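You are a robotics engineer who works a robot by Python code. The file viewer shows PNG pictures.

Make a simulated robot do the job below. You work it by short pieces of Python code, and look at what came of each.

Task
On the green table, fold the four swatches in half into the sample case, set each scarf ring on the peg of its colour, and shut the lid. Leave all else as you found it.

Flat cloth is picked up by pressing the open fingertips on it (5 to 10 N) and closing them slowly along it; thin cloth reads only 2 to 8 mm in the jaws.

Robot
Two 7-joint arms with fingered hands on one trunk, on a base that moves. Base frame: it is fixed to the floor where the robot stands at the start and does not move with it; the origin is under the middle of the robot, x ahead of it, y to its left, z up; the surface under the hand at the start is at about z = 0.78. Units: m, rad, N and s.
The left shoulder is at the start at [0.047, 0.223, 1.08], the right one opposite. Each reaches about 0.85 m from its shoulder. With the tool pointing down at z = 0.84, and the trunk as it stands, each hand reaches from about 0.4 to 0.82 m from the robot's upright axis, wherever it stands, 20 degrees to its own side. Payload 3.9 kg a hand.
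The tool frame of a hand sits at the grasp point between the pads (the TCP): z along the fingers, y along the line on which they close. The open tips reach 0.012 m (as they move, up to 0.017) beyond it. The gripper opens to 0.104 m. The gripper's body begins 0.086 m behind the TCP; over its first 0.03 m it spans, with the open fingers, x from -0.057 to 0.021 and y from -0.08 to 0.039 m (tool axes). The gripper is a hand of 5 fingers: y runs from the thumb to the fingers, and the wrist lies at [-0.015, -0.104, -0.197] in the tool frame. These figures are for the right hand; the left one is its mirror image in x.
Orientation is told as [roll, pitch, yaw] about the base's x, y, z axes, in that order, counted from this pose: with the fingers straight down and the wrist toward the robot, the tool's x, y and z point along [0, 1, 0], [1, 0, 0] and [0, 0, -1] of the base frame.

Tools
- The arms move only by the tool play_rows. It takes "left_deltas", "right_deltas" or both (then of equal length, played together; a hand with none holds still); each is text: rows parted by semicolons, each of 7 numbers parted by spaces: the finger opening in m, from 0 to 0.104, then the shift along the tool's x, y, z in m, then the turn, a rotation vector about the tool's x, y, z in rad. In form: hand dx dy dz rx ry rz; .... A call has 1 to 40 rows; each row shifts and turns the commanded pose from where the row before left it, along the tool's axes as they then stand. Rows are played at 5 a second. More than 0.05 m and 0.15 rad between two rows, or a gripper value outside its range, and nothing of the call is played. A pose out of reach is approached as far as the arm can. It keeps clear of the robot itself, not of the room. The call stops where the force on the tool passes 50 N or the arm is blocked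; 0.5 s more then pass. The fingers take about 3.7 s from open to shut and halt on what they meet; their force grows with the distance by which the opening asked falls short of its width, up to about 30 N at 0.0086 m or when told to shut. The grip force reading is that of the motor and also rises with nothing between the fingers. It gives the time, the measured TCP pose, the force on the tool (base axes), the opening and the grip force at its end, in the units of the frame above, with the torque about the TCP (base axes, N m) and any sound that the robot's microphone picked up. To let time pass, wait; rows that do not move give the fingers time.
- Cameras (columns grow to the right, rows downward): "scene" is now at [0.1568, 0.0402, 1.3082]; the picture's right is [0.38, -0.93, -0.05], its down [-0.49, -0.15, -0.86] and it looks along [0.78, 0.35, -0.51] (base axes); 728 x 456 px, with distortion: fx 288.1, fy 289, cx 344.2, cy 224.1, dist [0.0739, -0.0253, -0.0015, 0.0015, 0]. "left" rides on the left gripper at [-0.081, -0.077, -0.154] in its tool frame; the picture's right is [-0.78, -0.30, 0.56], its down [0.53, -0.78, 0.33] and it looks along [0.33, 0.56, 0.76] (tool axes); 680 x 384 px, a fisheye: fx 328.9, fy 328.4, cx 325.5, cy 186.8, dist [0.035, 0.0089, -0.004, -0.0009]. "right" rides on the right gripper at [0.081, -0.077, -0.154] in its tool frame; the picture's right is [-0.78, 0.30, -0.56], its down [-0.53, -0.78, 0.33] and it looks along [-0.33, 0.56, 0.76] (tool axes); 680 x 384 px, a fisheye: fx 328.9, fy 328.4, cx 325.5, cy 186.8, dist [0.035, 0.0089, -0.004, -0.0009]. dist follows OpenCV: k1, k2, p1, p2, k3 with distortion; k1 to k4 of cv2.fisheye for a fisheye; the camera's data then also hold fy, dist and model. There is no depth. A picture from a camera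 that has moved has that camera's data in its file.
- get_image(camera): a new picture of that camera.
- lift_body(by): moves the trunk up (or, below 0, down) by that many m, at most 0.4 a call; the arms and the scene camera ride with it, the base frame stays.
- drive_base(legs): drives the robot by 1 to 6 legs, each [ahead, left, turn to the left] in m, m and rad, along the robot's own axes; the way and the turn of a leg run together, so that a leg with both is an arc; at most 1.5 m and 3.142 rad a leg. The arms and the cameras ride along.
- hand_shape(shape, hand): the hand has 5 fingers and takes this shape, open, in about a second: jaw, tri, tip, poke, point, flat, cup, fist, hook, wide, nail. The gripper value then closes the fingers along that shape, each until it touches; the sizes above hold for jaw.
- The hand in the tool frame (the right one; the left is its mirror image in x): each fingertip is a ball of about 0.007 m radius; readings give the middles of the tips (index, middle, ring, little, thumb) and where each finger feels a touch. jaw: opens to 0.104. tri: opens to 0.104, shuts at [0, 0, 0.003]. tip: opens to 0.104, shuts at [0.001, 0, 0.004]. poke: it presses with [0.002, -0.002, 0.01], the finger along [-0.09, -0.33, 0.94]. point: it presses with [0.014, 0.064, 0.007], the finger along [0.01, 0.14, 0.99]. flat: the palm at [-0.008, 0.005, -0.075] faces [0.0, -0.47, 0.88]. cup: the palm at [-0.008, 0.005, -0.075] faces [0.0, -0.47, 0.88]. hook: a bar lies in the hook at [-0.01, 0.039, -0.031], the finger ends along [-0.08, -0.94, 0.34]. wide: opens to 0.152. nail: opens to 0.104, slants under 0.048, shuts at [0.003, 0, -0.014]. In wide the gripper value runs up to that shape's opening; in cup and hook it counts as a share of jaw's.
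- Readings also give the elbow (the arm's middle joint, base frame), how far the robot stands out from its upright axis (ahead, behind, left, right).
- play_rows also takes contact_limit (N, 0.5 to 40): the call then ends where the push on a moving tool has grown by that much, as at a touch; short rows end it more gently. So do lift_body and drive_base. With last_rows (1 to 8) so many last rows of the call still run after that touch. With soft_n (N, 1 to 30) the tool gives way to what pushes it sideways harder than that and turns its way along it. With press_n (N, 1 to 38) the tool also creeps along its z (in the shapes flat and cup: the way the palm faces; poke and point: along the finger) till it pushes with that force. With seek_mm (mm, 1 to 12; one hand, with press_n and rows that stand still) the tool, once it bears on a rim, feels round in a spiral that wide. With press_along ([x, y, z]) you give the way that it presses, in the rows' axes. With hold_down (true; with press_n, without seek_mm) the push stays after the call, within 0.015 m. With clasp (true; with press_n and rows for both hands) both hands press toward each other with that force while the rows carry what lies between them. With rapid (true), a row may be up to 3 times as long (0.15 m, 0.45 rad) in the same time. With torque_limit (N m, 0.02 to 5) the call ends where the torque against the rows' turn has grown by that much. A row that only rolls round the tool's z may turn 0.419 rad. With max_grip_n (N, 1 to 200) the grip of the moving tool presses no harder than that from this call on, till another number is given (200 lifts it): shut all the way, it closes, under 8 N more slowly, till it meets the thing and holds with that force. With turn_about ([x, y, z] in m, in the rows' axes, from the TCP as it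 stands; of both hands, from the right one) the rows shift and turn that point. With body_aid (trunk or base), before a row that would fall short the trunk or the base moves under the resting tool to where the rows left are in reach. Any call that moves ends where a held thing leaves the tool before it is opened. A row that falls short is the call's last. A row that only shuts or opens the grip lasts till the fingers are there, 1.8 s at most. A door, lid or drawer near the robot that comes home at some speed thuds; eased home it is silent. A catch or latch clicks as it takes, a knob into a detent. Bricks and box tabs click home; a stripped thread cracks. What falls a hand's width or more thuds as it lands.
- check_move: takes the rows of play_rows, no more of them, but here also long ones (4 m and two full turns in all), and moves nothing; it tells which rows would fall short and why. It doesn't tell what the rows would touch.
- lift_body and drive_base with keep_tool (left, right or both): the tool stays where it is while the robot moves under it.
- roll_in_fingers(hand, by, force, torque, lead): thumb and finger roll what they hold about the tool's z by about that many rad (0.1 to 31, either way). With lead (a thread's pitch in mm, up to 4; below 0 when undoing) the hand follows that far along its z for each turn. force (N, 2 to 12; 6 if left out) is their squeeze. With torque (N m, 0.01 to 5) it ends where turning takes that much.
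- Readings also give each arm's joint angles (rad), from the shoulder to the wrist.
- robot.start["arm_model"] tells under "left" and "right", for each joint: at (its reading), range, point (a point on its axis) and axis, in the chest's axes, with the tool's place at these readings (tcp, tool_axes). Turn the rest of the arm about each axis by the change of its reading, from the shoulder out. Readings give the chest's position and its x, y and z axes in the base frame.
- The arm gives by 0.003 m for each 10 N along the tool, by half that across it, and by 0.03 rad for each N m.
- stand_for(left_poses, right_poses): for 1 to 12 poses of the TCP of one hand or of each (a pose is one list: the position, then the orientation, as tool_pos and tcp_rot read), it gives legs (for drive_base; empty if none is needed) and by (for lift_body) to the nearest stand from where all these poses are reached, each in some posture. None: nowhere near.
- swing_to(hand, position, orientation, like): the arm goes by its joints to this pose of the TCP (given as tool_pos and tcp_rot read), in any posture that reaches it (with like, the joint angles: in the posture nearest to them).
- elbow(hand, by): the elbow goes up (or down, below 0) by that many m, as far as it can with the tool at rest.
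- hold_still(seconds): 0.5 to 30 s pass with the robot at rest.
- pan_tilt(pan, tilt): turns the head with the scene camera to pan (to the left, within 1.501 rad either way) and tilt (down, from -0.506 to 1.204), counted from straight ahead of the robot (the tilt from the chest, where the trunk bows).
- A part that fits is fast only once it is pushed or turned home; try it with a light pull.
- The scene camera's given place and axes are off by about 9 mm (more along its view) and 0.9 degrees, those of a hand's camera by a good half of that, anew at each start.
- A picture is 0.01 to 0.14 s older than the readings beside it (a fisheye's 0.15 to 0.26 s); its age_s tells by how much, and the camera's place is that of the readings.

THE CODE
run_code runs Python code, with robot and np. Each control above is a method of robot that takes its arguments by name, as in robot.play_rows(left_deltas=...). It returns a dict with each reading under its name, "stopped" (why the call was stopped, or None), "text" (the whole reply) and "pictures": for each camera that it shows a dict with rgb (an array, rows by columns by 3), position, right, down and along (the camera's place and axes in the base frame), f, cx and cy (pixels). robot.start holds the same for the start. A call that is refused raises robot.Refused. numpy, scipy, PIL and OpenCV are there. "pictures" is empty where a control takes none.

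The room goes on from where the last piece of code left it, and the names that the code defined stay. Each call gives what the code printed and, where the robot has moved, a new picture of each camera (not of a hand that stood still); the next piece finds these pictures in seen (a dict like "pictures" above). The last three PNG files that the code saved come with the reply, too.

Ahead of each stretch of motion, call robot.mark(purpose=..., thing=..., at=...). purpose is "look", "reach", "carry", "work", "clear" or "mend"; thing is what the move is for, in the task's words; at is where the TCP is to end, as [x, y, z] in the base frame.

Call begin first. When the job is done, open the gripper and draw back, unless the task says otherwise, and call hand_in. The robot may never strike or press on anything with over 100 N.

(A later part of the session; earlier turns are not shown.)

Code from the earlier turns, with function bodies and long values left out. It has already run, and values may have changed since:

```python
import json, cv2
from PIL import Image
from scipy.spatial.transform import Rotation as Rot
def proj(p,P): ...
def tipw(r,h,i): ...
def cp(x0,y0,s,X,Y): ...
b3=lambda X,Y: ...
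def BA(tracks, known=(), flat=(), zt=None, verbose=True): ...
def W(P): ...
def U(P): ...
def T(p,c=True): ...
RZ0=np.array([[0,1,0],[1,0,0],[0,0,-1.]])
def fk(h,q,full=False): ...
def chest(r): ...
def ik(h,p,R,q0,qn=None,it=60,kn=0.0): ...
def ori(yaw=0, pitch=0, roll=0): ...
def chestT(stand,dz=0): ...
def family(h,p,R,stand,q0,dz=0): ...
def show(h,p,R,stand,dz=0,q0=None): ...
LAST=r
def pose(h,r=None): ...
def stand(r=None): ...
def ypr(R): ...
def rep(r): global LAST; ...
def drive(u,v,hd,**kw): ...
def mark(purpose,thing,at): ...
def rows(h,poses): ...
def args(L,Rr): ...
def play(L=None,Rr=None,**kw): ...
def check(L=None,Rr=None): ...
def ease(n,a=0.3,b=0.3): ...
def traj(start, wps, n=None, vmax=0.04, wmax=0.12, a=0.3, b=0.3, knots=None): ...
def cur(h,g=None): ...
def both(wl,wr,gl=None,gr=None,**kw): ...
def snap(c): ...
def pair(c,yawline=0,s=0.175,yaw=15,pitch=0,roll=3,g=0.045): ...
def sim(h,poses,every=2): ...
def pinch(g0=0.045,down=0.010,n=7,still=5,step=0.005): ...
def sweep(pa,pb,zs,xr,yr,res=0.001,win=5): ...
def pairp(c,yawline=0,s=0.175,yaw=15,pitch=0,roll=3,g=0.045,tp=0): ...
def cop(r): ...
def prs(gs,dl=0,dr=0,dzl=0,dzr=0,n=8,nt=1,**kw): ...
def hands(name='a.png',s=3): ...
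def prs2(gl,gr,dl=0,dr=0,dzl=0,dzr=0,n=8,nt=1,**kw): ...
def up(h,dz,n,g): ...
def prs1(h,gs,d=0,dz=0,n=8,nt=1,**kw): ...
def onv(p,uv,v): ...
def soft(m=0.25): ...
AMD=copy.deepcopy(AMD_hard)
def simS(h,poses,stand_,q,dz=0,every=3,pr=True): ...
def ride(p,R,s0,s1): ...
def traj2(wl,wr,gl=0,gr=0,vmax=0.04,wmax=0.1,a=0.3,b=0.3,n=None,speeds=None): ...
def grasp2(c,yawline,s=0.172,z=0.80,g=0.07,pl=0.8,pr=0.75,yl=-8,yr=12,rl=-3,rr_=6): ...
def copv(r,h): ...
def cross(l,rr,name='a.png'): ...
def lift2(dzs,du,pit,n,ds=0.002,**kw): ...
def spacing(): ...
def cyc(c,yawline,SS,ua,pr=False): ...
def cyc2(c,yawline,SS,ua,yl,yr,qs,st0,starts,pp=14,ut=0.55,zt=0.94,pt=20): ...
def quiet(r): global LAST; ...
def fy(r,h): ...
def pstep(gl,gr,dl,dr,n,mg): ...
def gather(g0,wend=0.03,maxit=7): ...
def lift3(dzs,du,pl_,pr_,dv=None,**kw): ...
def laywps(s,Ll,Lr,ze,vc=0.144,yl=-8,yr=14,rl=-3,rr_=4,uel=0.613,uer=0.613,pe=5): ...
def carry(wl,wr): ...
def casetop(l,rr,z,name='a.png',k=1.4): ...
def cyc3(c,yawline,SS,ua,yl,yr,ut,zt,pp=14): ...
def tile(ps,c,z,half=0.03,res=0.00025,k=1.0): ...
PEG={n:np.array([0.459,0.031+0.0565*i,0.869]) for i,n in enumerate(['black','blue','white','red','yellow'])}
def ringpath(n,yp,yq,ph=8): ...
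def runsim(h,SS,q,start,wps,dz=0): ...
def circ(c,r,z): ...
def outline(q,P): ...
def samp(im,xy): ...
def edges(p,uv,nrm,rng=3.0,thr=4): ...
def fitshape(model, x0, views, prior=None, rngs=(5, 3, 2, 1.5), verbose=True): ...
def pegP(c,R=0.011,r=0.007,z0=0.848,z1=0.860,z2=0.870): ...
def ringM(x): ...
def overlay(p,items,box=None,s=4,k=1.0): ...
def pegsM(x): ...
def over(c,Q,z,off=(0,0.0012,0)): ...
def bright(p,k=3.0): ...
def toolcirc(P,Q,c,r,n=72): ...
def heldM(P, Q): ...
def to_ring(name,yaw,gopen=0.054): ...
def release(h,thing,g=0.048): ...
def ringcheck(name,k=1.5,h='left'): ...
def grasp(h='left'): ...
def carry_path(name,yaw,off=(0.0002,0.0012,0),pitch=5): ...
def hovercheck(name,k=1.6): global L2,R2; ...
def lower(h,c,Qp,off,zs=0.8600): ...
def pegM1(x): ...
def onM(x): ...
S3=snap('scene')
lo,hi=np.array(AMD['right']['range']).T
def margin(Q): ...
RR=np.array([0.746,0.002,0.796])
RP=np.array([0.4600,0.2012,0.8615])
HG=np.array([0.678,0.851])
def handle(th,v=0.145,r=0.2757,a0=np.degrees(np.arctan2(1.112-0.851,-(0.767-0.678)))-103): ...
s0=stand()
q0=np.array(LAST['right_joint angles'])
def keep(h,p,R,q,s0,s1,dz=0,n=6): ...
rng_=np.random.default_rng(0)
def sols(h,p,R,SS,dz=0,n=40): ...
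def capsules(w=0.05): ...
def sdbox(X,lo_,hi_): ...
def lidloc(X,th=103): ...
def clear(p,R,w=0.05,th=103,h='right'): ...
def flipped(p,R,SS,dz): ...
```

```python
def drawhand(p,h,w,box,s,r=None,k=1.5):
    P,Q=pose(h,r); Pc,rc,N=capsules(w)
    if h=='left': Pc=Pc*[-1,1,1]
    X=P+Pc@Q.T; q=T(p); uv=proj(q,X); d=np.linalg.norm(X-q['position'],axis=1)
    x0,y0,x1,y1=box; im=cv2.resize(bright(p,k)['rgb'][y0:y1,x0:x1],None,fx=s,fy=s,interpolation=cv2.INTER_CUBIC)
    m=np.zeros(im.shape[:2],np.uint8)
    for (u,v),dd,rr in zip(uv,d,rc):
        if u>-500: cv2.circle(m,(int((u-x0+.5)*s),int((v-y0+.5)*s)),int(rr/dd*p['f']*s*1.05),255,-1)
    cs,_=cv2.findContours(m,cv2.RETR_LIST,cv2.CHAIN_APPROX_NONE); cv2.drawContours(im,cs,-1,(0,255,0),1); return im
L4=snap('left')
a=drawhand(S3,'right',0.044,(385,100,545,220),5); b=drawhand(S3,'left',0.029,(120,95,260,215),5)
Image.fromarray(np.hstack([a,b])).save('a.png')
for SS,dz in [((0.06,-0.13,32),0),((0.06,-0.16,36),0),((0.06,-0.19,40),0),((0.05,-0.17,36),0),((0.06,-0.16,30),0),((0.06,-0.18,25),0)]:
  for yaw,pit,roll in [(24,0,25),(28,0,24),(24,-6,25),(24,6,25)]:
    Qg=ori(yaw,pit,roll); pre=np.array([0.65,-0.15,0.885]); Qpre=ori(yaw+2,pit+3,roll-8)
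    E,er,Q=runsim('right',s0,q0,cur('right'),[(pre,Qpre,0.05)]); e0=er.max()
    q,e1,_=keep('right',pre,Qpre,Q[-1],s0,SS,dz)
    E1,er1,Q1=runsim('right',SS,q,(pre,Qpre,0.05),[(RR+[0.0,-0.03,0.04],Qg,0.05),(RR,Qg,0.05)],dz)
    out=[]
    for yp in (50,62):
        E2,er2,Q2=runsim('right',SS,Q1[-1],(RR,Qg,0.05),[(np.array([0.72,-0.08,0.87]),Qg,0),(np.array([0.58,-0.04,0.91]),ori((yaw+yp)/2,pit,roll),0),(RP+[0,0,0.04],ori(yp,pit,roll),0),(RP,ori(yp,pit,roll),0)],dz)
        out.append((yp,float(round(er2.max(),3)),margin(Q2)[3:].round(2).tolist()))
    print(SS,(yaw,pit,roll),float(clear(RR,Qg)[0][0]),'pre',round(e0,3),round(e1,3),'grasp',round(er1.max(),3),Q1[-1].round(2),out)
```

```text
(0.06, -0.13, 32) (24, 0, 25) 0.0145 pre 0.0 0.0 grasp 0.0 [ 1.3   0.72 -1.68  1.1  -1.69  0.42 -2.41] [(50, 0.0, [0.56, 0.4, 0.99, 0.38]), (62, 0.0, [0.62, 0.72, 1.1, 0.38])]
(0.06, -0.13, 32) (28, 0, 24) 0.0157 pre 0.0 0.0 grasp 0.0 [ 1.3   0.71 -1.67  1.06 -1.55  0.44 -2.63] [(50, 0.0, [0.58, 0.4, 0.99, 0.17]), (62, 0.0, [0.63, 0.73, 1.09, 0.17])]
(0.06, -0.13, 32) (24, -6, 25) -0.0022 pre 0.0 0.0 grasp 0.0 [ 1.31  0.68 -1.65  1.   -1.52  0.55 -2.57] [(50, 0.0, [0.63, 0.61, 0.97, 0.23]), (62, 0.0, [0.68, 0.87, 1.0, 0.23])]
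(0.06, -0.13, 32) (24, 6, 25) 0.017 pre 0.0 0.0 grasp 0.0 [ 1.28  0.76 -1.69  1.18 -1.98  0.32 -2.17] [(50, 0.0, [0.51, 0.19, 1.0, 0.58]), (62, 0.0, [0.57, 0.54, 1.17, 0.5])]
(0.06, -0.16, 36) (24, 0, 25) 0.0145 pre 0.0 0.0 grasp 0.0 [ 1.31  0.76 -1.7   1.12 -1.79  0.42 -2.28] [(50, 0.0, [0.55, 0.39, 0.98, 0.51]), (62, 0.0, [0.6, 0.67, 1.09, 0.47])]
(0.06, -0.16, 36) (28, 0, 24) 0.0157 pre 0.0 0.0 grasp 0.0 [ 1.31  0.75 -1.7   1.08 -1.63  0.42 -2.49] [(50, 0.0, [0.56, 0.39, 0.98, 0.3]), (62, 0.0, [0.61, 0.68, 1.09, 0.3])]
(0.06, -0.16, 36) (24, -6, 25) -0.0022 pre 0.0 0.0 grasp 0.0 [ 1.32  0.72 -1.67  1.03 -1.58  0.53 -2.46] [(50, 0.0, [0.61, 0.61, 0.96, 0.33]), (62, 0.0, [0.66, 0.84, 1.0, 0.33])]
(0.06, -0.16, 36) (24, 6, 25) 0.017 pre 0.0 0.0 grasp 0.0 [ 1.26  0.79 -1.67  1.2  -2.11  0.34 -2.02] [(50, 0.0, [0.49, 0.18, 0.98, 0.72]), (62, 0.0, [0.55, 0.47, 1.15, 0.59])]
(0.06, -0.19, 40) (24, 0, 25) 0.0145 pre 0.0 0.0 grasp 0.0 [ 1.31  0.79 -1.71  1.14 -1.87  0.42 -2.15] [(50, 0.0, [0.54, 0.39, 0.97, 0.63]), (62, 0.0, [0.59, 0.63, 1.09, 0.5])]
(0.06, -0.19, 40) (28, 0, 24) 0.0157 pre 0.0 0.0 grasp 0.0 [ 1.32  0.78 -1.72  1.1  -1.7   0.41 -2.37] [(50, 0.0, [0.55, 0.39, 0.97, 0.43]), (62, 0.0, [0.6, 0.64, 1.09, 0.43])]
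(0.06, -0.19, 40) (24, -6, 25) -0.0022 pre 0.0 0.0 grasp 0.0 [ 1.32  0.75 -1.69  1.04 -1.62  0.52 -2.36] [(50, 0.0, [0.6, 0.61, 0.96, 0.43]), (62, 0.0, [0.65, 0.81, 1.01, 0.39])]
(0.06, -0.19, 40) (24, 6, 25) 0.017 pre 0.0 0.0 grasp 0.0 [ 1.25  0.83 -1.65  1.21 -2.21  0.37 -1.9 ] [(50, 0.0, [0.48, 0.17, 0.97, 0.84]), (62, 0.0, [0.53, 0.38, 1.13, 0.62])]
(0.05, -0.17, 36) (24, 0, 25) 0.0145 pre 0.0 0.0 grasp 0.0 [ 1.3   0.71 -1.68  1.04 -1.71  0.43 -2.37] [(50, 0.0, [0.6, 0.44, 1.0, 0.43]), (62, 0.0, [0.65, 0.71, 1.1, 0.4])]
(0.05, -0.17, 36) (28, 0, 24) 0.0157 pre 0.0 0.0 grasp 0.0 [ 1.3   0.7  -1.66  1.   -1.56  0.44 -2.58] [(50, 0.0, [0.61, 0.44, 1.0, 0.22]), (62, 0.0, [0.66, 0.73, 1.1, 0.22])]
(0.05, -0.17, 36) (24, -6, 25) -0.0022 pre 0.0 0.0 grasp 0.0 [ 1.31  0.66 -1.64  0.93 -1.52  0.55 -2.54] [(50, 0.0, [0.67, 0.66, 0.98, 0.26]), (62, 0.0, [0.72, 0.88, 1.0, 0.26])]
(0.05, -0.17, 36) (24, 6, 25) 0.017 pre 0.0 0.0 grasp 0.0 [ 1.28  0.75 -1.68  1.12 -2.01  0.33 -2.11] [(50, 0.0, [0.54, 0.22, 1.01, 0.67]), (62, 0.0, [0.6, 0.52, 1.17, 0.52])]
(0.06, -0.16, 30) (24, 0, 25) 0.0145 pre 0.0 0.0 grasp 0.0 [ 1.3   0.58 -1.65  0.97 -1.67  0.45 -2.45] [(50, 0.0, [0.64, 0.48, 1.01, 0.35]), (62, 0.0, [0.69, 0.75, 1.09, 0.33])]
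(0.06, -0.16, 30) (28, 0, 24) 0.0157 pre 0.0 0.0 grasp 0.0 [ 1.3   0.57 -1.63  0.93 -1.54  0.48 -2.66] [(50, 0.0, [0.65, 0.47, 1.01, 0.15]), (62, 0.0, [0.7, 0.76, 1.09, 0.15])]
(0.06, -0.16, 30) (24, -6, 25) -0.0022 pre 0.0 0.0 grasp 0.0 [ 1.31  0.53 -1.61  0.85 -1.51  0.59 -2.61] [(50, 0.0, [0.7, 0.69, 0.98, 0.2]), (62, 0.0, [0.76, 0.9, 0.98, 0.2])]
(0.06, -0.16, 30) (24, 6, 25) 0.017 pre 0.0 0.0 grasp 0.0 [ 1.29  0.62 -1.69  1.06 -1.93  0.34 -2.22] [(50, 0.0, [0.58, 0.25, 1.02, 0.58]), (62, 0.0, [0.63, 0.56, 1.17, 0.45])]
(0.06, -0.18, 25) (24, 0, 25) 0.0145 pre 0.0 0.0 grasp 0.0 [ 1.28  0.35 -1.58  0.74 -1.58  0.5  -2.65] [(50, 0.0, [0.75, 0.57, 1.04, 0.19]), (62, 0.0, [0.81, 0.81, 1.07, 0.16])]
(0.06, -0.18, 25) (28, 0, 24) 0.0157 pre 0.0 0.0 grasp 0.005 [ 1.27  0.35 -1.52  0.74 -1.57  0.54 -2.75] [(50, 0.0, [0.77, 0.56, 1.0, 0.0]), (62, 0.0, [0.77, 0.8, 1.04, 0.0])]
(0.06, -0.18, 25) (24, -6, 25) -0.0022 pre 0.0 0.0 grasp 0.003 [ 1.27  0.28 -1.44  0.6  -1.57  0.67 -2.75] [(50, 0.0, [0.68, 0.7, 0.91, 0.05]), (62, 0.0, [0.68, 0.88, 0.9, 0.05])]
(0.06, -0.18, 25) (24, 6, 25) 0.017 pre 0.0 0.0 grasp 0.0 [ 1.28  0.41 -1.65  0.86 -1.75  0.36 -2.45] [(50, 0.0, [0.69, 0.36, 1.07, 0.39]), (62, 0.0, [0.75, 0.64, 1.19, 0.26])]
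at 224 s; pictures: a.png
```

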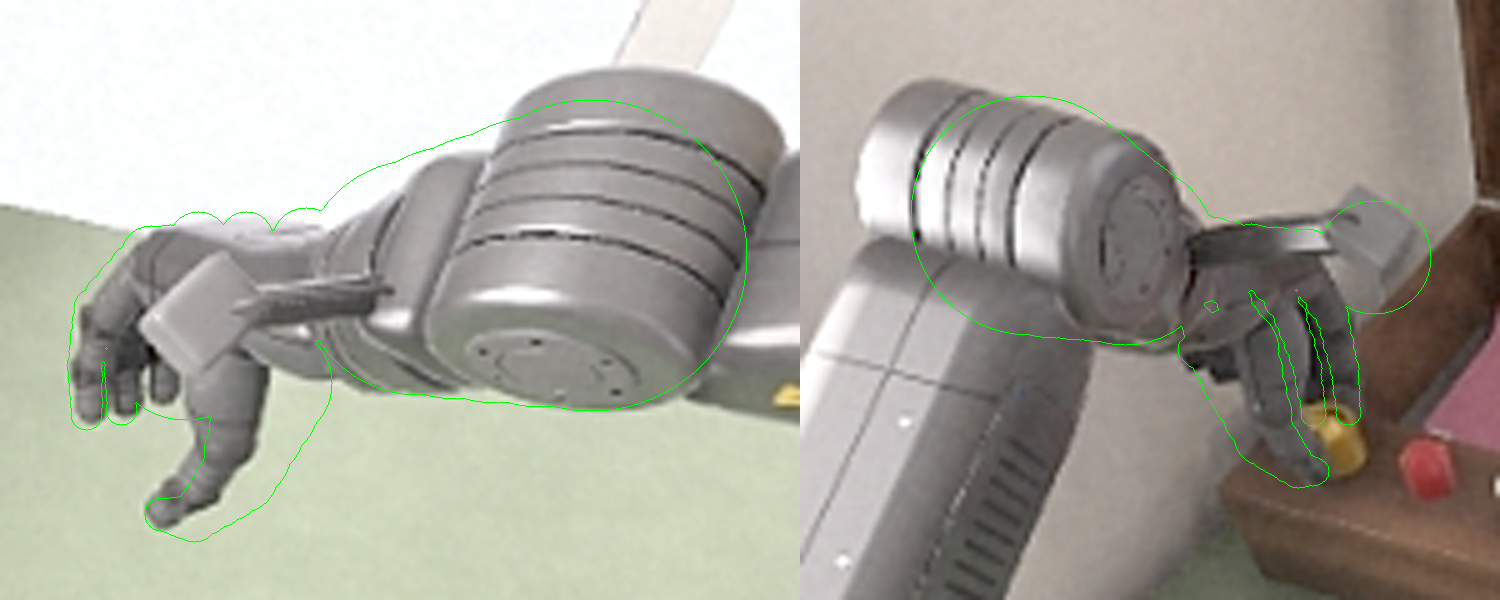

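```python
SS=(0.06,-0.16,36)
yaw,pit,roll=26,0,25
Qg=ori(yaw,pit,roll); pre=np.array([0.65,-0.15,0.885]); Qpre=ori(yaw+2,pit+3,roll-8)
E,er,Q=runsim('right',s0,q0,cur('right'),[(pre,Qpre,0.05)])
q,e1,_=keep('right',pre,Qpre,Q[-1],s0,SS,0)
E1,er1,Q1=runsim('right',SS,q,(pre,Qpre,0.05),[(RR+[0.0,-0.03,0.04],Qg,0.05),(RR,Qg,0.05)])
yp=60
E2,er2,Q2=runsim('right',SS,Q1[-1],(RR,Qg,0.05),[(np.array([0.72,-0.08,0.87]),Qg,0),(np.array([0.58,-0.04,0.91]),ori((yaw+yp)/2,pit,roll),0),(RP+[0,0,0.04],ori(yp,pit,roll),0),(RP,ori(yp,pit,roll),0)])
print('peg q',Q2[-1].round(2),E2[-1].round(3))
def oriL(yaw,pitch,tw=0):
    # pitch about the bar (table v), then twist about the tool's own axis
    return Rot.from_euler('z',yaw,degrees=True).as_matrix()@Rot.from_euler('y',-pitch,degrees=True).as_matrix()@Rot.from_euler('z',tw,degrees=True).as_matrix()@RZ0
for yw,p0,p1 in [(0,30,50),(15,30,50),(25,30,45),(25,20,30),(15,30,20),(30,30,10),(20,45,10),(10,45,0)]:
    wps=[(RP+[0,0,0.05],ori(yp,pit,roll),0),(np.array([0.58,0.15,1.10]),ori((yp+yw)/2,p0/2,roll/2),0),(handle(103)+[-0.02,0,0.04],ori(yw,p0,0),0)]+[(handle(t_),ori(yw,p1+(p0-p1)*t_/103,0),0) for t_ in (103,85,65,45,25,0)]
    E3,er3,Q3=runsim('right',SS,Q2[-1],(RP,ori(yp,pit,roll),0),wps)
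    print('R',yw,p0,p1,er3[3::4].round(3),'q start',Q3[15].round(2),'end',Q3[-1].round(2),E3[-1].round(2))
qL=np.array(LAST['left_joint angles'])
for park,Qk in [((0.24,0.05,0.93),ori(10,20,0)),((0.22,0.02,0.90),ori(5,25,0)),((0.25,0.08,0.92),ori(12,20,0))]:
    P,Q_=pose('left')
    E,er,Q=runsim('left',s0,qL,(P,Q_,0),[(P+[0,0,0.04],Q_,0),(np.array(park),Qk,0)])
    p2,R2_=ride(np.array(park),Qk,s0,SS); e2,_=ride(E[-1],Qk,s0,SS)
    print('L park',park,er.max().round(3),Q[-1].round(2),'->',p2.round(3),np.round(ypr(R2_)),'elbow',e2.round(3))
    for yw,p0,p1 in [(0,30,50),(5,40,50),(10,30,40)]:
        wps=[(np.array([0.52,0.16,1.10]),ori(12,p0,0),0),(handle(103)+[-0.02,0,0.04],ori(yw,p0,0),0)]+[(handle(t_),ori(yw,p1+(p0-p1)*t_/103,0),0) for t_ in (103,85,65,45,25,0)]
        E3,er3,Q3=runsim('left',SS,Q[-1],(p2,R2_,0),wps)
        print('   L',yw,p0,p1,er3[3::4].round(3),'q start',Q3[11].round(2),'end',Q3[-1].round(2),'max elbow v',E3[:,1].max().round(3))
```

```text
peg q [ 1.43  0.39 -1.71  1.46 -1.93  0.6  -2.19] [ 0.518 -0.231  1.104]
R 0 30 50 [0.    0.    0.    0.    0.    0.    0.    0.023 0.092] q start [ 1.84  0.14 -1.84  0.86 -2.41  1.33 -1.64] end [ 1.86 -0.4  -2.32  1.55 -2.07  1.76 -0.57] [ 0.36 -0.04  1.23]
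R 15 30 50 [0.    0.    0.    0.    0.    0.    0.    0.004 0.075] q start [ 1.85  0.32 -1.79  1.09 -2.45  1.14 -1.73] end [ 1.81 -0.34 -2.32  1.65 -2.35  1.76 -0.63] [ 0.38 -0.05  1.21]
R 25 30 45 [0.    0.    0.    0.    0.    0.    0.    0.    0.044] q start [ 1.83  0.42 -1.75  1.17 -2.44  0.98 -1.85] end [ 1.74 -0.22 -2.32  1.77 -2.6   1.76 -0.67] [ 0.41 -0.07  1.19]
R 25 20 30 [0. 0. 0. 0. 0. 0. 0. 0. 0.] q start [ 1.86  0.34 -1.74  0.99 -2.15  1.   -2.09] end [ 1.69 -0.13 -2.2   1.84 -2.56  1.76 -0.74] [ 0.44 -0.09  1.18]
R 15 30 20 [0. 0. 0. 0. 0. 0. 0. 0. 0.] q start [ 1.85  0.32 -1.79  1.09 -2.45  1.14 -1.73] end [ 1.68 -0.11 -2.07  1.74 -2.35  1.74 -0.8 ] [ 0.44 -0.09  1.18]
R 30 30 10 [0. 0. 0. 0. 0. 0. 0. 0. 0.] q start [ 1.82  0.46 -1.73  1.19 -2.42  0.9  -1.93] end [ 1.57  0.12 -1.88  1.85 -2.48  1.57 -1.17] [ 0.49 -0.15  1.14]
R 20 45 10 [0.    0.    0.    0.002 0.    0.    0.    0.    0.   ] q start [ 2.05  0.28 -2.32  1.29 -2.61  0.99 -1.18] end [ 1.86 -0.09 -2.16  1.77 -2.15  1.42 -0.83] [ 0.44 -0.1   1.23]
R 10 45 0 [0. 0. 0. 0. 0. 0. 0. 0. 0.] q start [ 1.93  0.24 -2.13  1.18 -2.61  1.21 -1.31] end [ 1.68  0.02 -1.92  1.65 -2.09  1.57 -0.96] [ 0.47 -0.12  1.18]
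L park (0.24, 0.05, 0.93) 0.049 [ 0.06  0.42 -0.21  2.51  0.23 -1.45  0.34] -> [0.238 0.185 0.93 ] [26. 20.  0.] elbow [-0.109  0.154  0.865]
   L 0 30 50 [0.    0.001 0.018 0.    0.    0.    0.    0.   ] q start [ 1.66 -0.33 -1.17  0.25  1.32 -0.53 -0.13] end [ 0.43  0.77 -1.02  2.06 -0.72 -0.42  1.46] max elbow v 0.335
   L 5 40 50 [0. 0. 0. 0. 0. 0. 0. 0.] q start [ 1.44 -0.37 -0.42  0.47  0.36 -0.5  -0.  ] end [-0.01  0.33 -0.44  2.08  0.23 -0.36  0.05] max elbow v 0.158
   L 10 30 40 [0.    0.    0.009 0.    0.    0.    0.    0.   ] q start [ 1.72 -0.4  -1.54  0.17  1.37 -0.5   0.25] end [ 1.27  0.74 -1.95  2.16 -0.5  -1.07  1.83] max elbow v 0.348
L park (0.22, 0.02, 0.9) 0.051 [-0.33  0.39 -0.2   2.51  0.11 -0.94  0.23] -> [0.227 0.15  0.9  ] [21. 25. -0.] elbow [-0.198  0.077  0.875]
   L 0 30 50 [0.    0.001 0.018 0.    0.    0.    0.    0.   ] q start [ 1.66 -0.33 -1.17  0.25  1.32 -0.53 -0.13] end [ 0.43  0.77 -1.02  2.06 -0.72 -0.42  1.46] max elbow v 0.335
   L 5 40 50 [0. 0. 0. 0. 0. 0. 0. 0.] q start [ 1.43 -0.4  -0.29  0.47  0.29 -0.51 -0.06] end [-0.04  0.26 -0.38  2.08  0.39 -0.39 -0.17] max elbow v 0.124
   L 10 30 40 [0.    0.    0.009 0.    0.    0.    0.    0.   ] q start [ 1.72 -0.4  -1.54  0.17  1.37 -0.5   0.25] end [ 1.27  0.74 -1.95  2.16 -0.5  -1.07  1.83] max elbow v 0.348
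L park (0.25, 0.08, 0.92) 0.028 [ 0.02  0.56 -0.17  2.51  0.26 -1.36  0.45] -> [0.239 0.216 0.92 ] [28. 20.  0.] elbow [-0.143  0.18   0.886]
   L 0 30 50 [0.    0.001 0.018 0.    0.    0.    0.    0.   ] q start [ 1.66 -0.33 -1.17  0.25  1.32 -0.53 -0.13] end [ 0.43  0.77 -1.02  2.06 -0.72 -0.42  1.46] max elbow v 0.335
   L 5 40 50 [0. 0. 0. 0. 0. 0. 0. 0.] q start [ 1.45 -0.35 -0.52  0.47  0.42 -0.49  0.05] end [ 0.02  0.38 -0.49  2.08  0.09 -0.35  0.23] max elbow v 0.19
   L 10 30 40 [0.    0.    0.009 0.    0.    0.    0.    0.   ] q start [ 1.72 -0.4  -1.54  0.17  1.37 -0.5   0.25] end [ 1.27  0.74 -1.95  2.16 -0.5  -1.07  1.83] max elbow v 0.348
at 224 s; pictures: none, as the robot has not moved
```

```python
yaw,pit,roll=25,2,25
Qg=ori(yaw,pit,roll); print(clear(RR,Qg))
for SS in [(0.06,-0.16,32),(0.06,-0.15,30),(0.06,-0.16,29),(0.06,-0.14,32),(0.06,-0.14,28)]:
    E,er,Q=runsim('right',s0,q0,cur('right'),[(pre,Qpre,0.05)])
    q,e1,_=keep('right',pre,Qpre,Q[-1],s0,SS,0)
    E1,er1,Q1=runsim('right',SS,q,(pre,Qpre,0.05),[(RR+[0.0,-0.03,0.04],Qg,0.05),(RR,Qg,0.05)])
    E2,er2,Q2=runsim('right',SS,Q1[-1],(RR,Qg,0.05),[(np.array([0.72,-0.08,0.87]),Qg,0),(np.array([0.58,-0.04,0.91]),ori((yaw+yp)/2,pit,roll),0),(RP+[0,0,0.04],ori(yp,pit,roll),0),(RP,ori(yp,pit,roll),0)])
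    print(SS,'R',round(e1,3),er1.max().round(3),Q1[-1].round(2),er2.max().round(3),margin(Q2).round(2))
    for tgtp,Qt in [((0.32,0.19,0.915),ori(22,14,0))]:
        park,Qk=ride(np.array(tgtp),Qt,SS,s0); P,Q_=pose('left')
        E,er,Q=runsim('left',s0,qL,(P,Q_,0),[(P+[0,0,0.04],Q_,0),(park,Qk,0)])
        e2,_=ride(E[-1],Qk,s0,SS)
        print('   L park',park.round(3),np.round(ypr(Qk)),er.max().round(3),Q[-1].round(2),'elbow after',e2.round(3))
        for yw,p0,p1 in [(5,35,50),(5,40,45)]:
            wps=[(np.array([0.52,0.16,1.10]),ori(12,p0,0),0),(handle(103)+[-0.015,0,0.03],ori(yw,p0,0),0)]+[(handle(t_),ori(yw,p1+(p0-p1)*t_/103,0),0) for t_ in (103,85,65,45,25,0)]
            E3,er3,Q3=runsim('left',SS,Q[-1],(np.array(tgtp),Qt,0),wps)
            print('      L',yw,p0,p1,er3.max().round(3),'q start',Q3[11].round(2),'end',Q3[-1].round(2),'max elbow v',E3[:,1].max().round(3))
```

```text
((np.float64(0.0165), 'th'), (np.float64(0.021), 'th'), (np.float64(0.0027), 'md'))
(0.06, -0.16, 32) R 0.0 0.0 [ 1.3   0.65 -1.68  1.05 -1.73  0.4  -2.39] 0.0 [1.22 0.71 0.61 0.64 0.62 1.12 0.41]
   L park [0.301 0.056 0.915] [10. 14. -0.] 0.0 [ 0.3   0.54 -0.42  2.44  0.25 -1.56  0.56] elbow after [-0.049  0.226  0.894]
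      L 5 35 50 0.0 q start [ 1.45 -0.25 -0.58  0.56  0.44 -0.65  0.13] end [-0.03  0.44 -0.45  2.12 -0.07 -0.35  0.42] max elbow v 0.23
      L 5 40 45 0.0 q start [ 1.38 -0.22 -0.61  0.68  0.38 -0.59  0.2 ] end [ 0.03  0.48 -0.49  2.16 -0.03 -0.49  0.44] max elbow v 0.228
(0.06, -0.15, 30) R 0.0 0.0 [ 1.3   0.62 -1.67  1.02 -1.69  0.4  -2.46] 0.0 [1.22 0.69 0.61 0.65 0.65 1.12 0.35]
   L park [0.289 0.057 0.915] [12. 14. -0.] 0.0 [ 0.27  0.55 -0.42  2.48  0.21 -1.59  0.59] elbow after [-0.044  0.238  0.893]
      L 5 35 50 0.0 q start [ 1.41 -0.21 -0.59  0.68  0.38 -0.71  0.19] end [-0.07  0.43 -0.44  2.15 -0.16 -0.36  0.49] max elbow v 0.241
      L 5 40 45 0.0 q start [ 1.34 -0.18 -0.62  0.78  0.32 -0.64  0.26] end [-0.01  0.48 -0.49  2.19 -0.11 -0.51  0.51] max elbow v 0.239
(0.06, -0.16, 29) R 0.0 0.0 [ 1.29  0.56 -1.65  0.97 -1.67  0.42 -2.49] 0.0 [1.22 0.63 0.61 0.68 0.66 1.12 0.32]
   L park [0.286 0.073 0.915] [13. 14. -0.] 0.0 [ 0.24  0.58 -0.37  2.48  0.24 -1.57  0.59] elbow after [-0.048  0.234  0.897]
      L 5 35 50 0.0 q start [ 1.4  -0.17 -0.58  0.71  0.39 -0.72  0.18] end [-0.09  0.45 -0.4   2.16 -0.12 -0.35  0.47] max elbow v 0.238
      L 5 40 45 0.0 q start [ 1.34 -0.14 -0.61  0.8   0.34 -0.65  0.24] end [-0.03  0.5  -0.44  2.19 -0.07 -0.49  0.48] max elbow v 0.236
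(0.06, -0.14, 32) R 0.0 0.0 [ 1.3   0.71 -1.69  1.09 -1.72  0.39 -2.4 ] 0.0 [1.23 0.77 0.61 0.61 0.62 1.11 0.39]
   L park [0.297 0.036 0.915] [10. 14. -0.] 0.0 [ 0.31  0.5  -0.49  2.47  0.18 -1.61  0.59] elbow after [-0.04   0.239  0.889]
      L 5 35 50 0.0 q start [ 1.44 -0.27 -0.6   0.6   0.38 -0.67  0.19] end [-0.04  0.41 -0.5   2.14 -0.19 -0.37  0.5 ] max elbow v 0.241
      L 5 40 45 0.0 q start [ 1.37 -0.24 -0.63  0.71  0.32 -0.61  0.26] end [ 0.03  0.46 -0.55  2.18 -0.13 -0.53  0.51] max elbow v 0.24
(0.06, -0.14, 28) R 0.0 0.0 [ 1.29  0.59 -1.65  0.99 -1.64  0.42 -2.53] 0.0 [1.22 0.67 0.61 0.67 0.68 1.12 0.28]
   L park [0.278 0.058 0.915] [14. 14. -0.] 0.002 [ 0.24  0.55 -0.42  2.51  0.18 -1.62  0.62] elbow after [-0.036  0.248  0.891]
      L 5 35 50 0.0 q start [ 1.37 -0.17 -0.59  0.78  0.33 -0.76  0.24] end [-0.11  0.42 -0.43  2.18 -0.25 -0.37  0.55] max elbow v 0.249
      L 5 40 45 0.0 q start [ 1.31 -0.14 -0.61  0.86  0.28 -0.69  0.31] end [-0.05  0.48 -0.48  2.22 -0.19 -0.53  0.56] max elbow v 0.249
at 224 s; pictures: none, as the robot has not moved
```

```python
SS=(0.06,-0.16,31)
P,Q_=pose('left')
park=np.array([0.305,0.072,0.915]); Qk=ori(12,12,0)
pre=np.array([0.66,-0.14,0.88]); Qpre=ori(27,4,19)
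def plan_():
    P,Q_=pose('left')
    wl=[(P+[-0.002,-0.001,0.03],ori(25,0.5,0),0.05),(np.array([0.425,0.215,0.906]),ori(22,4,0),0.05),(park,Qk,0.05)]
    wr=[(pre,Qpre,0.054)]
    return both(wl,wr,gl=0.048,gr=0.08,vmax=0.035)
L,Rr=plan_(); print(len(L)); sim('left',L,2); sim('right',Rr,3); t_=check(L,Rr)
if 'every row' in t_:
    release('left','yellow scarf ring')
```

```text
12
   left 0 [0.458 0.257 0.868] elbow [0.075 0.186 0.961] [ 0.78  0.47 -0.35  1.39  0.43 -1.36  0.31] 0.0
   left 2 [0.453 0.253 0.896] elbow [0.075 0.191 0.966] [ 0.8   0.48 -0.34  1.47  0.44 -1.43  0.33] 0.0
   left 4 [0.413 0.2   0.908] elbow [0.035 0.19  0.94 ] [ 0.64  0.52 -0.32  1.8   0.43 -1.49  0.41] 0.0
   left 6 [0.373 0.15  0.912] elbow [-0.     0.185  0.922] [ 0.5   0.55 -0.32  2.06  0.4  -1.53  0.47] 0.0
   left 8 [0.332 0.103 0.915] elbow [-0.031  0.177  0.908] [ 0.38  0.56 -0.34  2.28  0.35 -1.56  0.53] 0.0
   left 10 [0.308 0.075 0.915] elbow [-0.047  0.171  0.901] [ 0.32  0.56 -0.36  2.4   0.31 -1.58  0.55] 0.0
   left 11 [0.305 0.072 0.915] elbow [-0.049  0.17   0.901] [ 0.31  0.56 -0.37  2.41  0.3  -1.58  0.56] 0.0
   right 0 [ 0.522 -0.185  0.928] elbow [ 0.371 -0.582  1.148] [ 1.54  0.86 -1.66  1.89 -2.2   0.86 -2.15] 0.0001
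   right 3 [ 0.556 -0.174  0.916] elbow [ 0.378 -0.564  1.141] [ 1.52  0.8  -1.66  1.72 -2.13  0.78 -2.2 ] 0.0
   right 6 [ 0.606 -0.157  0.899] elbow [ 0.388 -0.533  1.13 ] [ 1.48  0.7  -1.65  1.46 -1.98  0.68 -2.31] 0.0
   right 9 [ 0.651 -0.143  0.883] elbow [ 0.395 -0.496  1.116] [ 1.44  0.58 -1.62  1.18 -1.79  0.61 -2.49] 0.0
   right 11 [ 0.66 -0.14  0.88] elbow [ 0.395 -0.487  1.112] [ 1.43  0.55 -1.6   1.11 -1.74  0.61 -2.54] 0.0001
every row is in reach
left fingertips at the last pose, as now bent (base frame): [[0.308, 0.129, 0.915], [0.301, 0.144, 0.916], [0.259, 0.145, 0.978], [0.253, 0.154, 0.982], [0.267, 0.12, 0.907]]
right fingertips at the last pose, as now bent (base frame): [[0.693, 0.013, 0.88], [0.703, 0.0, 0.876], [0.715, -0.013, 0.873], [0.726, -0.027, 0.88], [0.651, -0.028, 0.875]]
t 225.6 stopped: None stand [-0.026 -0.232 19.997] chest [-0.036 -0.242  1.168]
  left [0.4575 0.2573 0.8618] [24.9 -0.1  0.1] F [-0.2  0.  -0.2] w 0.0477 gf 0.0 elbow [0.073 0.186 0.958] q [ 0.77  0.47 -0.35  1.4   0.43 -1.35  0.31]
  right [ 0.5192 -0.1856  0.9288] [37.7  6.2  6.3] F [-0.2 -0.2 -0.1] w 0.0439 gf 0.1 elbow [ 0.37  -0.583  1.15 ] q [ 1.55  0.87 -1.66  1.91 -2.21  0.87 -2.14]
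  * left_mean force : [-0.28, -0.09, 0.11]
  * right_mean force : [-0.15, -0.22, -0.05]
  * left joints allow a turn about the tool's z of : [1.396, -1.745]
at 226 s; pictures: scene, left
```

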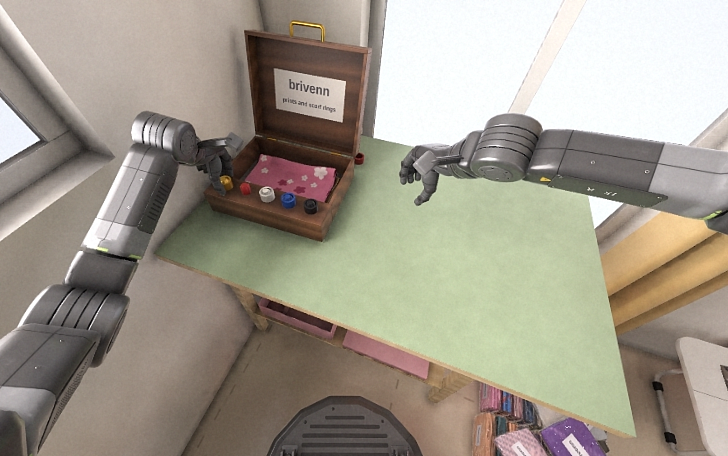

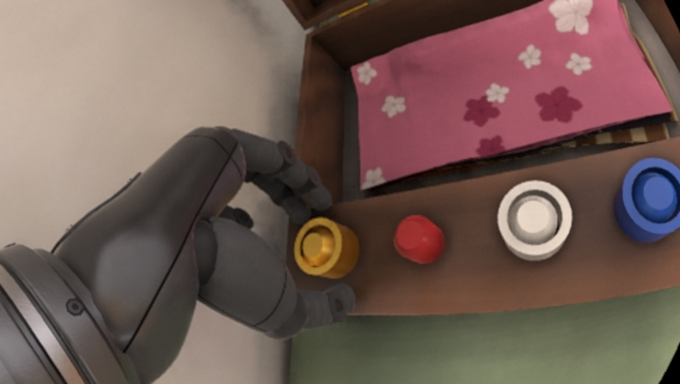

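```python
mark('reach','red scarf ring',RR)
rep(robot.hand_shape(shape='tri',hand='right'))
P,Q_=pose('left')
wl=[(P+[-0.002,-0.001,0.031],ori(25,0.5,0),0.05),(np.array([0.425,0.215,0.907]),ori(22,4,0),0.05),(park,Qk,0.05)]
L=traj(cur('left',0.048),wl,n=14); Rr=traj(cur('right',0.07),[(pre,Qpre,0.054)],n=14)
Rr=[(p,R,0.054) for p,R,_ in Rr]
if 'every row' in check(L,Rr): play(L,Rr)
RC=snap('right'); LC=snap('left'); SC=snap('scene')
```

```text
t 226.5 stopped: None stand [-0.026 -0.232 19.997] chest [-0.036 -0.242  1.168]
  left [0.4576 0.2573 0.8618] [24.9 -0.1  0.1] F [-0.5 -0.2 -0.4] w 0.0477 gf 0.1 elbow [0.073 0.186 0.958] q [ 0.77  0.47 -0.35  1.4   0.43 -1.35  0.31]
  right [ 0.5191 -0.1855  0.9288] [37.7  6.2  6.3] F [-0.2 -0.2  0. ] w 0.0984 gf 0.0 elbow [ 0.37  -0.583  1.15 ] q [ 1.55  0.87 -1.66  1.91 -2.21  0.87 -2.14]
every row is in reach
left fingertips at the last pose, as now bent (base frame): [[0.318, 0.133, 0.917], [0.311, 0.149, 0.917], [0.259, 0.144, 0.968], [0.253, 0.153, 0.973], [0.258, 0.117, 0.905]]
right fingertips at the last pose, as now bent (base frame): [[0.712, 0.031, 0.883], [0.725, 0.02, 0.877], [0.691, -0.05, 0.921], [0.697, -0.059, 0.92], [0.629, -0.046, 0.874]]
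t 229.9 stopped: None stand [-0.026 -0.232 19.997] chest [-0.037 -0.242  1.168]
  left [0.3053 0.0715 0.9146] [12.4 12.1  0. ] F [-0.4  0.6 -0.5] w 0.0495 gf 0.0 elbow [-0.049  0.168  0.898] q [ 0.3   0.55 -0.37  2.42  0.29 -1.59  0.56]
  right [ 0.6603 -0.1398  0.8804] [27.1  4.3 18.9] F [-0.1 -0.3  0. ] w 0.0532 gf 0.1 elbow [ 0.395 -0.488  1.11 ] q [ 1.42  0.56 -1.58  1.12 -1.76  0.61 -2.54]
  * left joints allow a turn about the tool's z of : [4.363, -1.047]
  * right joints allow a turn about the tool's z of : [1.571, -0.175]
at 230 s; pictures: scene, right, left
```

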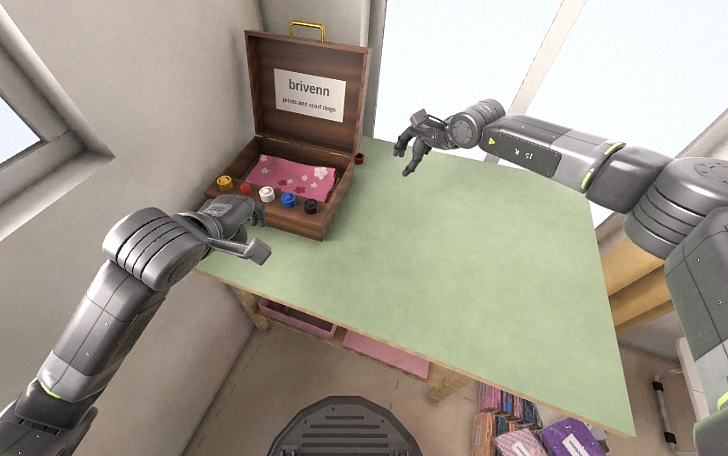

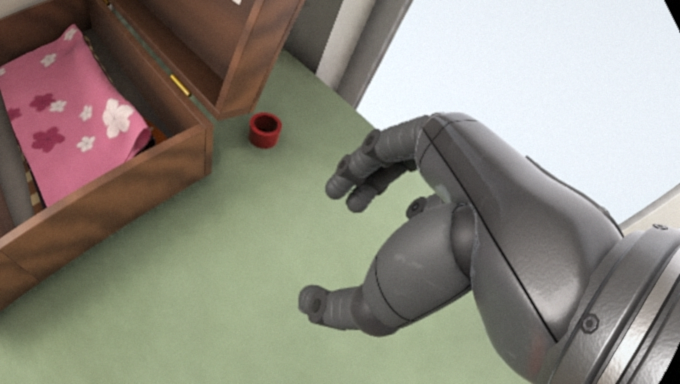

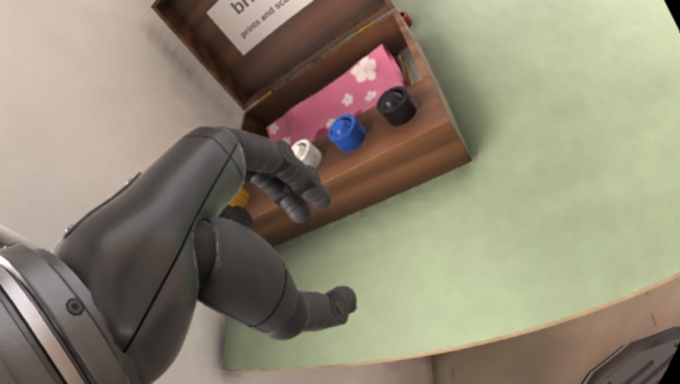

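```python
r=drive(*SS,keep_tool='right')
RD=snap('right'); LD=snap('left'); SD=snap('scene')
```

```text
t 232.9 stopped: None stand [ 0.063 -0.163 31.055] chest [ 0.049 -0.173  1.168]
  left [0.3254 0.2006 0.9151] [23.4 12.1 -0. ] F [ 0.1  0.3 -0.1] w 0.0495 gf 0.1 elbow [-0.04   0.229  0.898] q [ 0.3   0.55 -0.36  2.42  0.29 -1.59  0.56]
  right [ 0.6593 -0.14    0.8805] [27.2  4.1 19. ] F [ 0.1 -0.2  0. ] w 0.0532 gf 0.1 elbow [ 0.467 -0.529  1.132] q [ 1.37  1.2  -1.62  1.83 -2.16  0.62 -2.05]
at 233 s; pictures: scene, left
```

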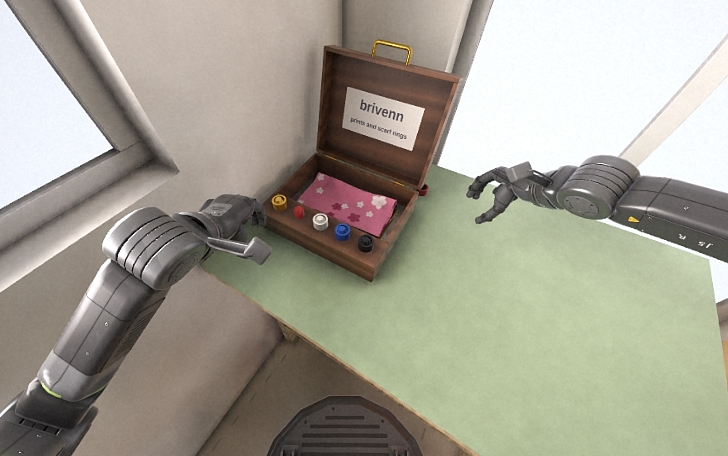

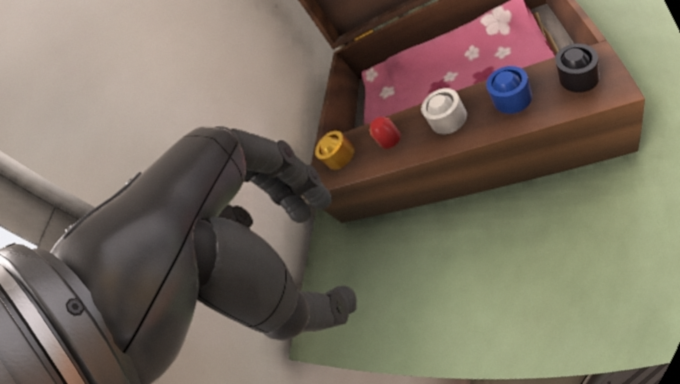

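```python
def chan(p,w,b=128):
    q=dict(p); g_=np.clip(p['rgb'].astype(float)@np.array(w)+b,0,255).astype(np.uint8); q['rgb']=np.dstack([g_]*3); return q
def ringH(x): return [(np.vstack([circ(x,0.0165,0.780),circ(x,0.0165,0.8015)]),'hull')]
xr1=fitshape(ringH,[0.746,0.002],[chan(RD,(0,2,0),0)],prior=[0.02,0.02])
xr2=fitshape(ringH,[0.746,0.002],[chan(RD,(2,-2,0))],prior=[0.02,0.02])
xr3=fitshape(ringH,[0.746,0.002],[chan(RC,(0,2,0),0)],prior=[0.02,0.02])
def lidpts(th=103,L_=0.252,D_=0.043,v0=-0.008,v1=0.302,hg=HG,n0=-0.0):
    a=np.radians(th); e1=np.array([-np.cos(a),0,np.sin(a)]); e2=np.array([np.sin(a),0,np.cos(a)]); o=np.array([hg[0],0,hg[1]])
    def seg(pts): return np.vstack([np.linspace(pts[i],pts[(i+1)%len(pts)],12,endpoint=False) for i in range(len(pts))])
    f=lambda l,v,n:o+l*e1+n*e2+[0,v,0]
    return [(seg([f(0,v0,n0),f(L_,v0,n0),f(L_,v0,D_),f(0,v0,D_)]),'loop'),(seg([f(0,v0,n0),f(L_,v0,n0),f(L_,v1,n0),f(0,v1,n0)]),'loop')]
def seg(pts): return np.vstack([np.linspace(pts[i],pts[(i+1)%len(pts)],12,endpoint=False) for i in range(len(pts))])
side=[(seg(np.array([[0.424,-0.012,0.78],[0.675,-0.008,0.78],[0.675,-0.008,0.847],[0.424,-0.012,0.847]])),'loop')]
a=overlay(bright(RD,1.5),ringH(xr1)+lidpts()+side,box=(120,0,320,200),s=4)
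b=overlay(bright(SD,1.5),ringH(xr1)+lidpts()+side,box=(290,30,490,230),s=4)
Image.fromarray(np.hstack([a,b])).save('a.png')
Lb=bright(LD,1.6); out=[]
NP={}
for k in ('yellow','white','blue','black'):
    NP[k]=fitshape(onM,PEG[k][:2],[Lb,bright(SD,1.5)],prior=[0.01,0.01],rngs=(3,2,1.5)); print(k,(NP[k]-PEG[k][:2]).round(4)); out+=onM(NP[k])
xp_=fitshape(pegM1,PEG['red'][:2],[chan(LD,(2,-2,0),60)],prior=[0.01,0.01],rngs=(3,2,1.5)); print(xp_-PEG['red'][:2])
Image.fromarray(overlay(Lb,out+pegM1(xp_),box=(300,30,620,190),s=5)).save('b.png')
```

```text
fit [0.7466 0.0017] med px 0.7 n 52
fit [0.7469 0.0017] med px 0.33 n 52
fit [0.7472 0.0019] med px 0.69 n 52
fit [0.4608 0.2596] med px 0.23 n 151
yellow [0.0023 0.0022]
fit [0.4627 0.143 ] med px 0.31 n 153
white [ 0.0019 -0.0006]
fit [0.4629 0.0853] med px 0.5 n 153
blue [ 0.0011 -0.0013]
fit [0.463  0.0279] med px 0.7 n 127
black [ 0.0004 -0.0017]
fit [0.4614 0.2017] med px 0.22 n 54
[0.0017 0.0011]
at 233 s; pictures: a.png, b.png
```

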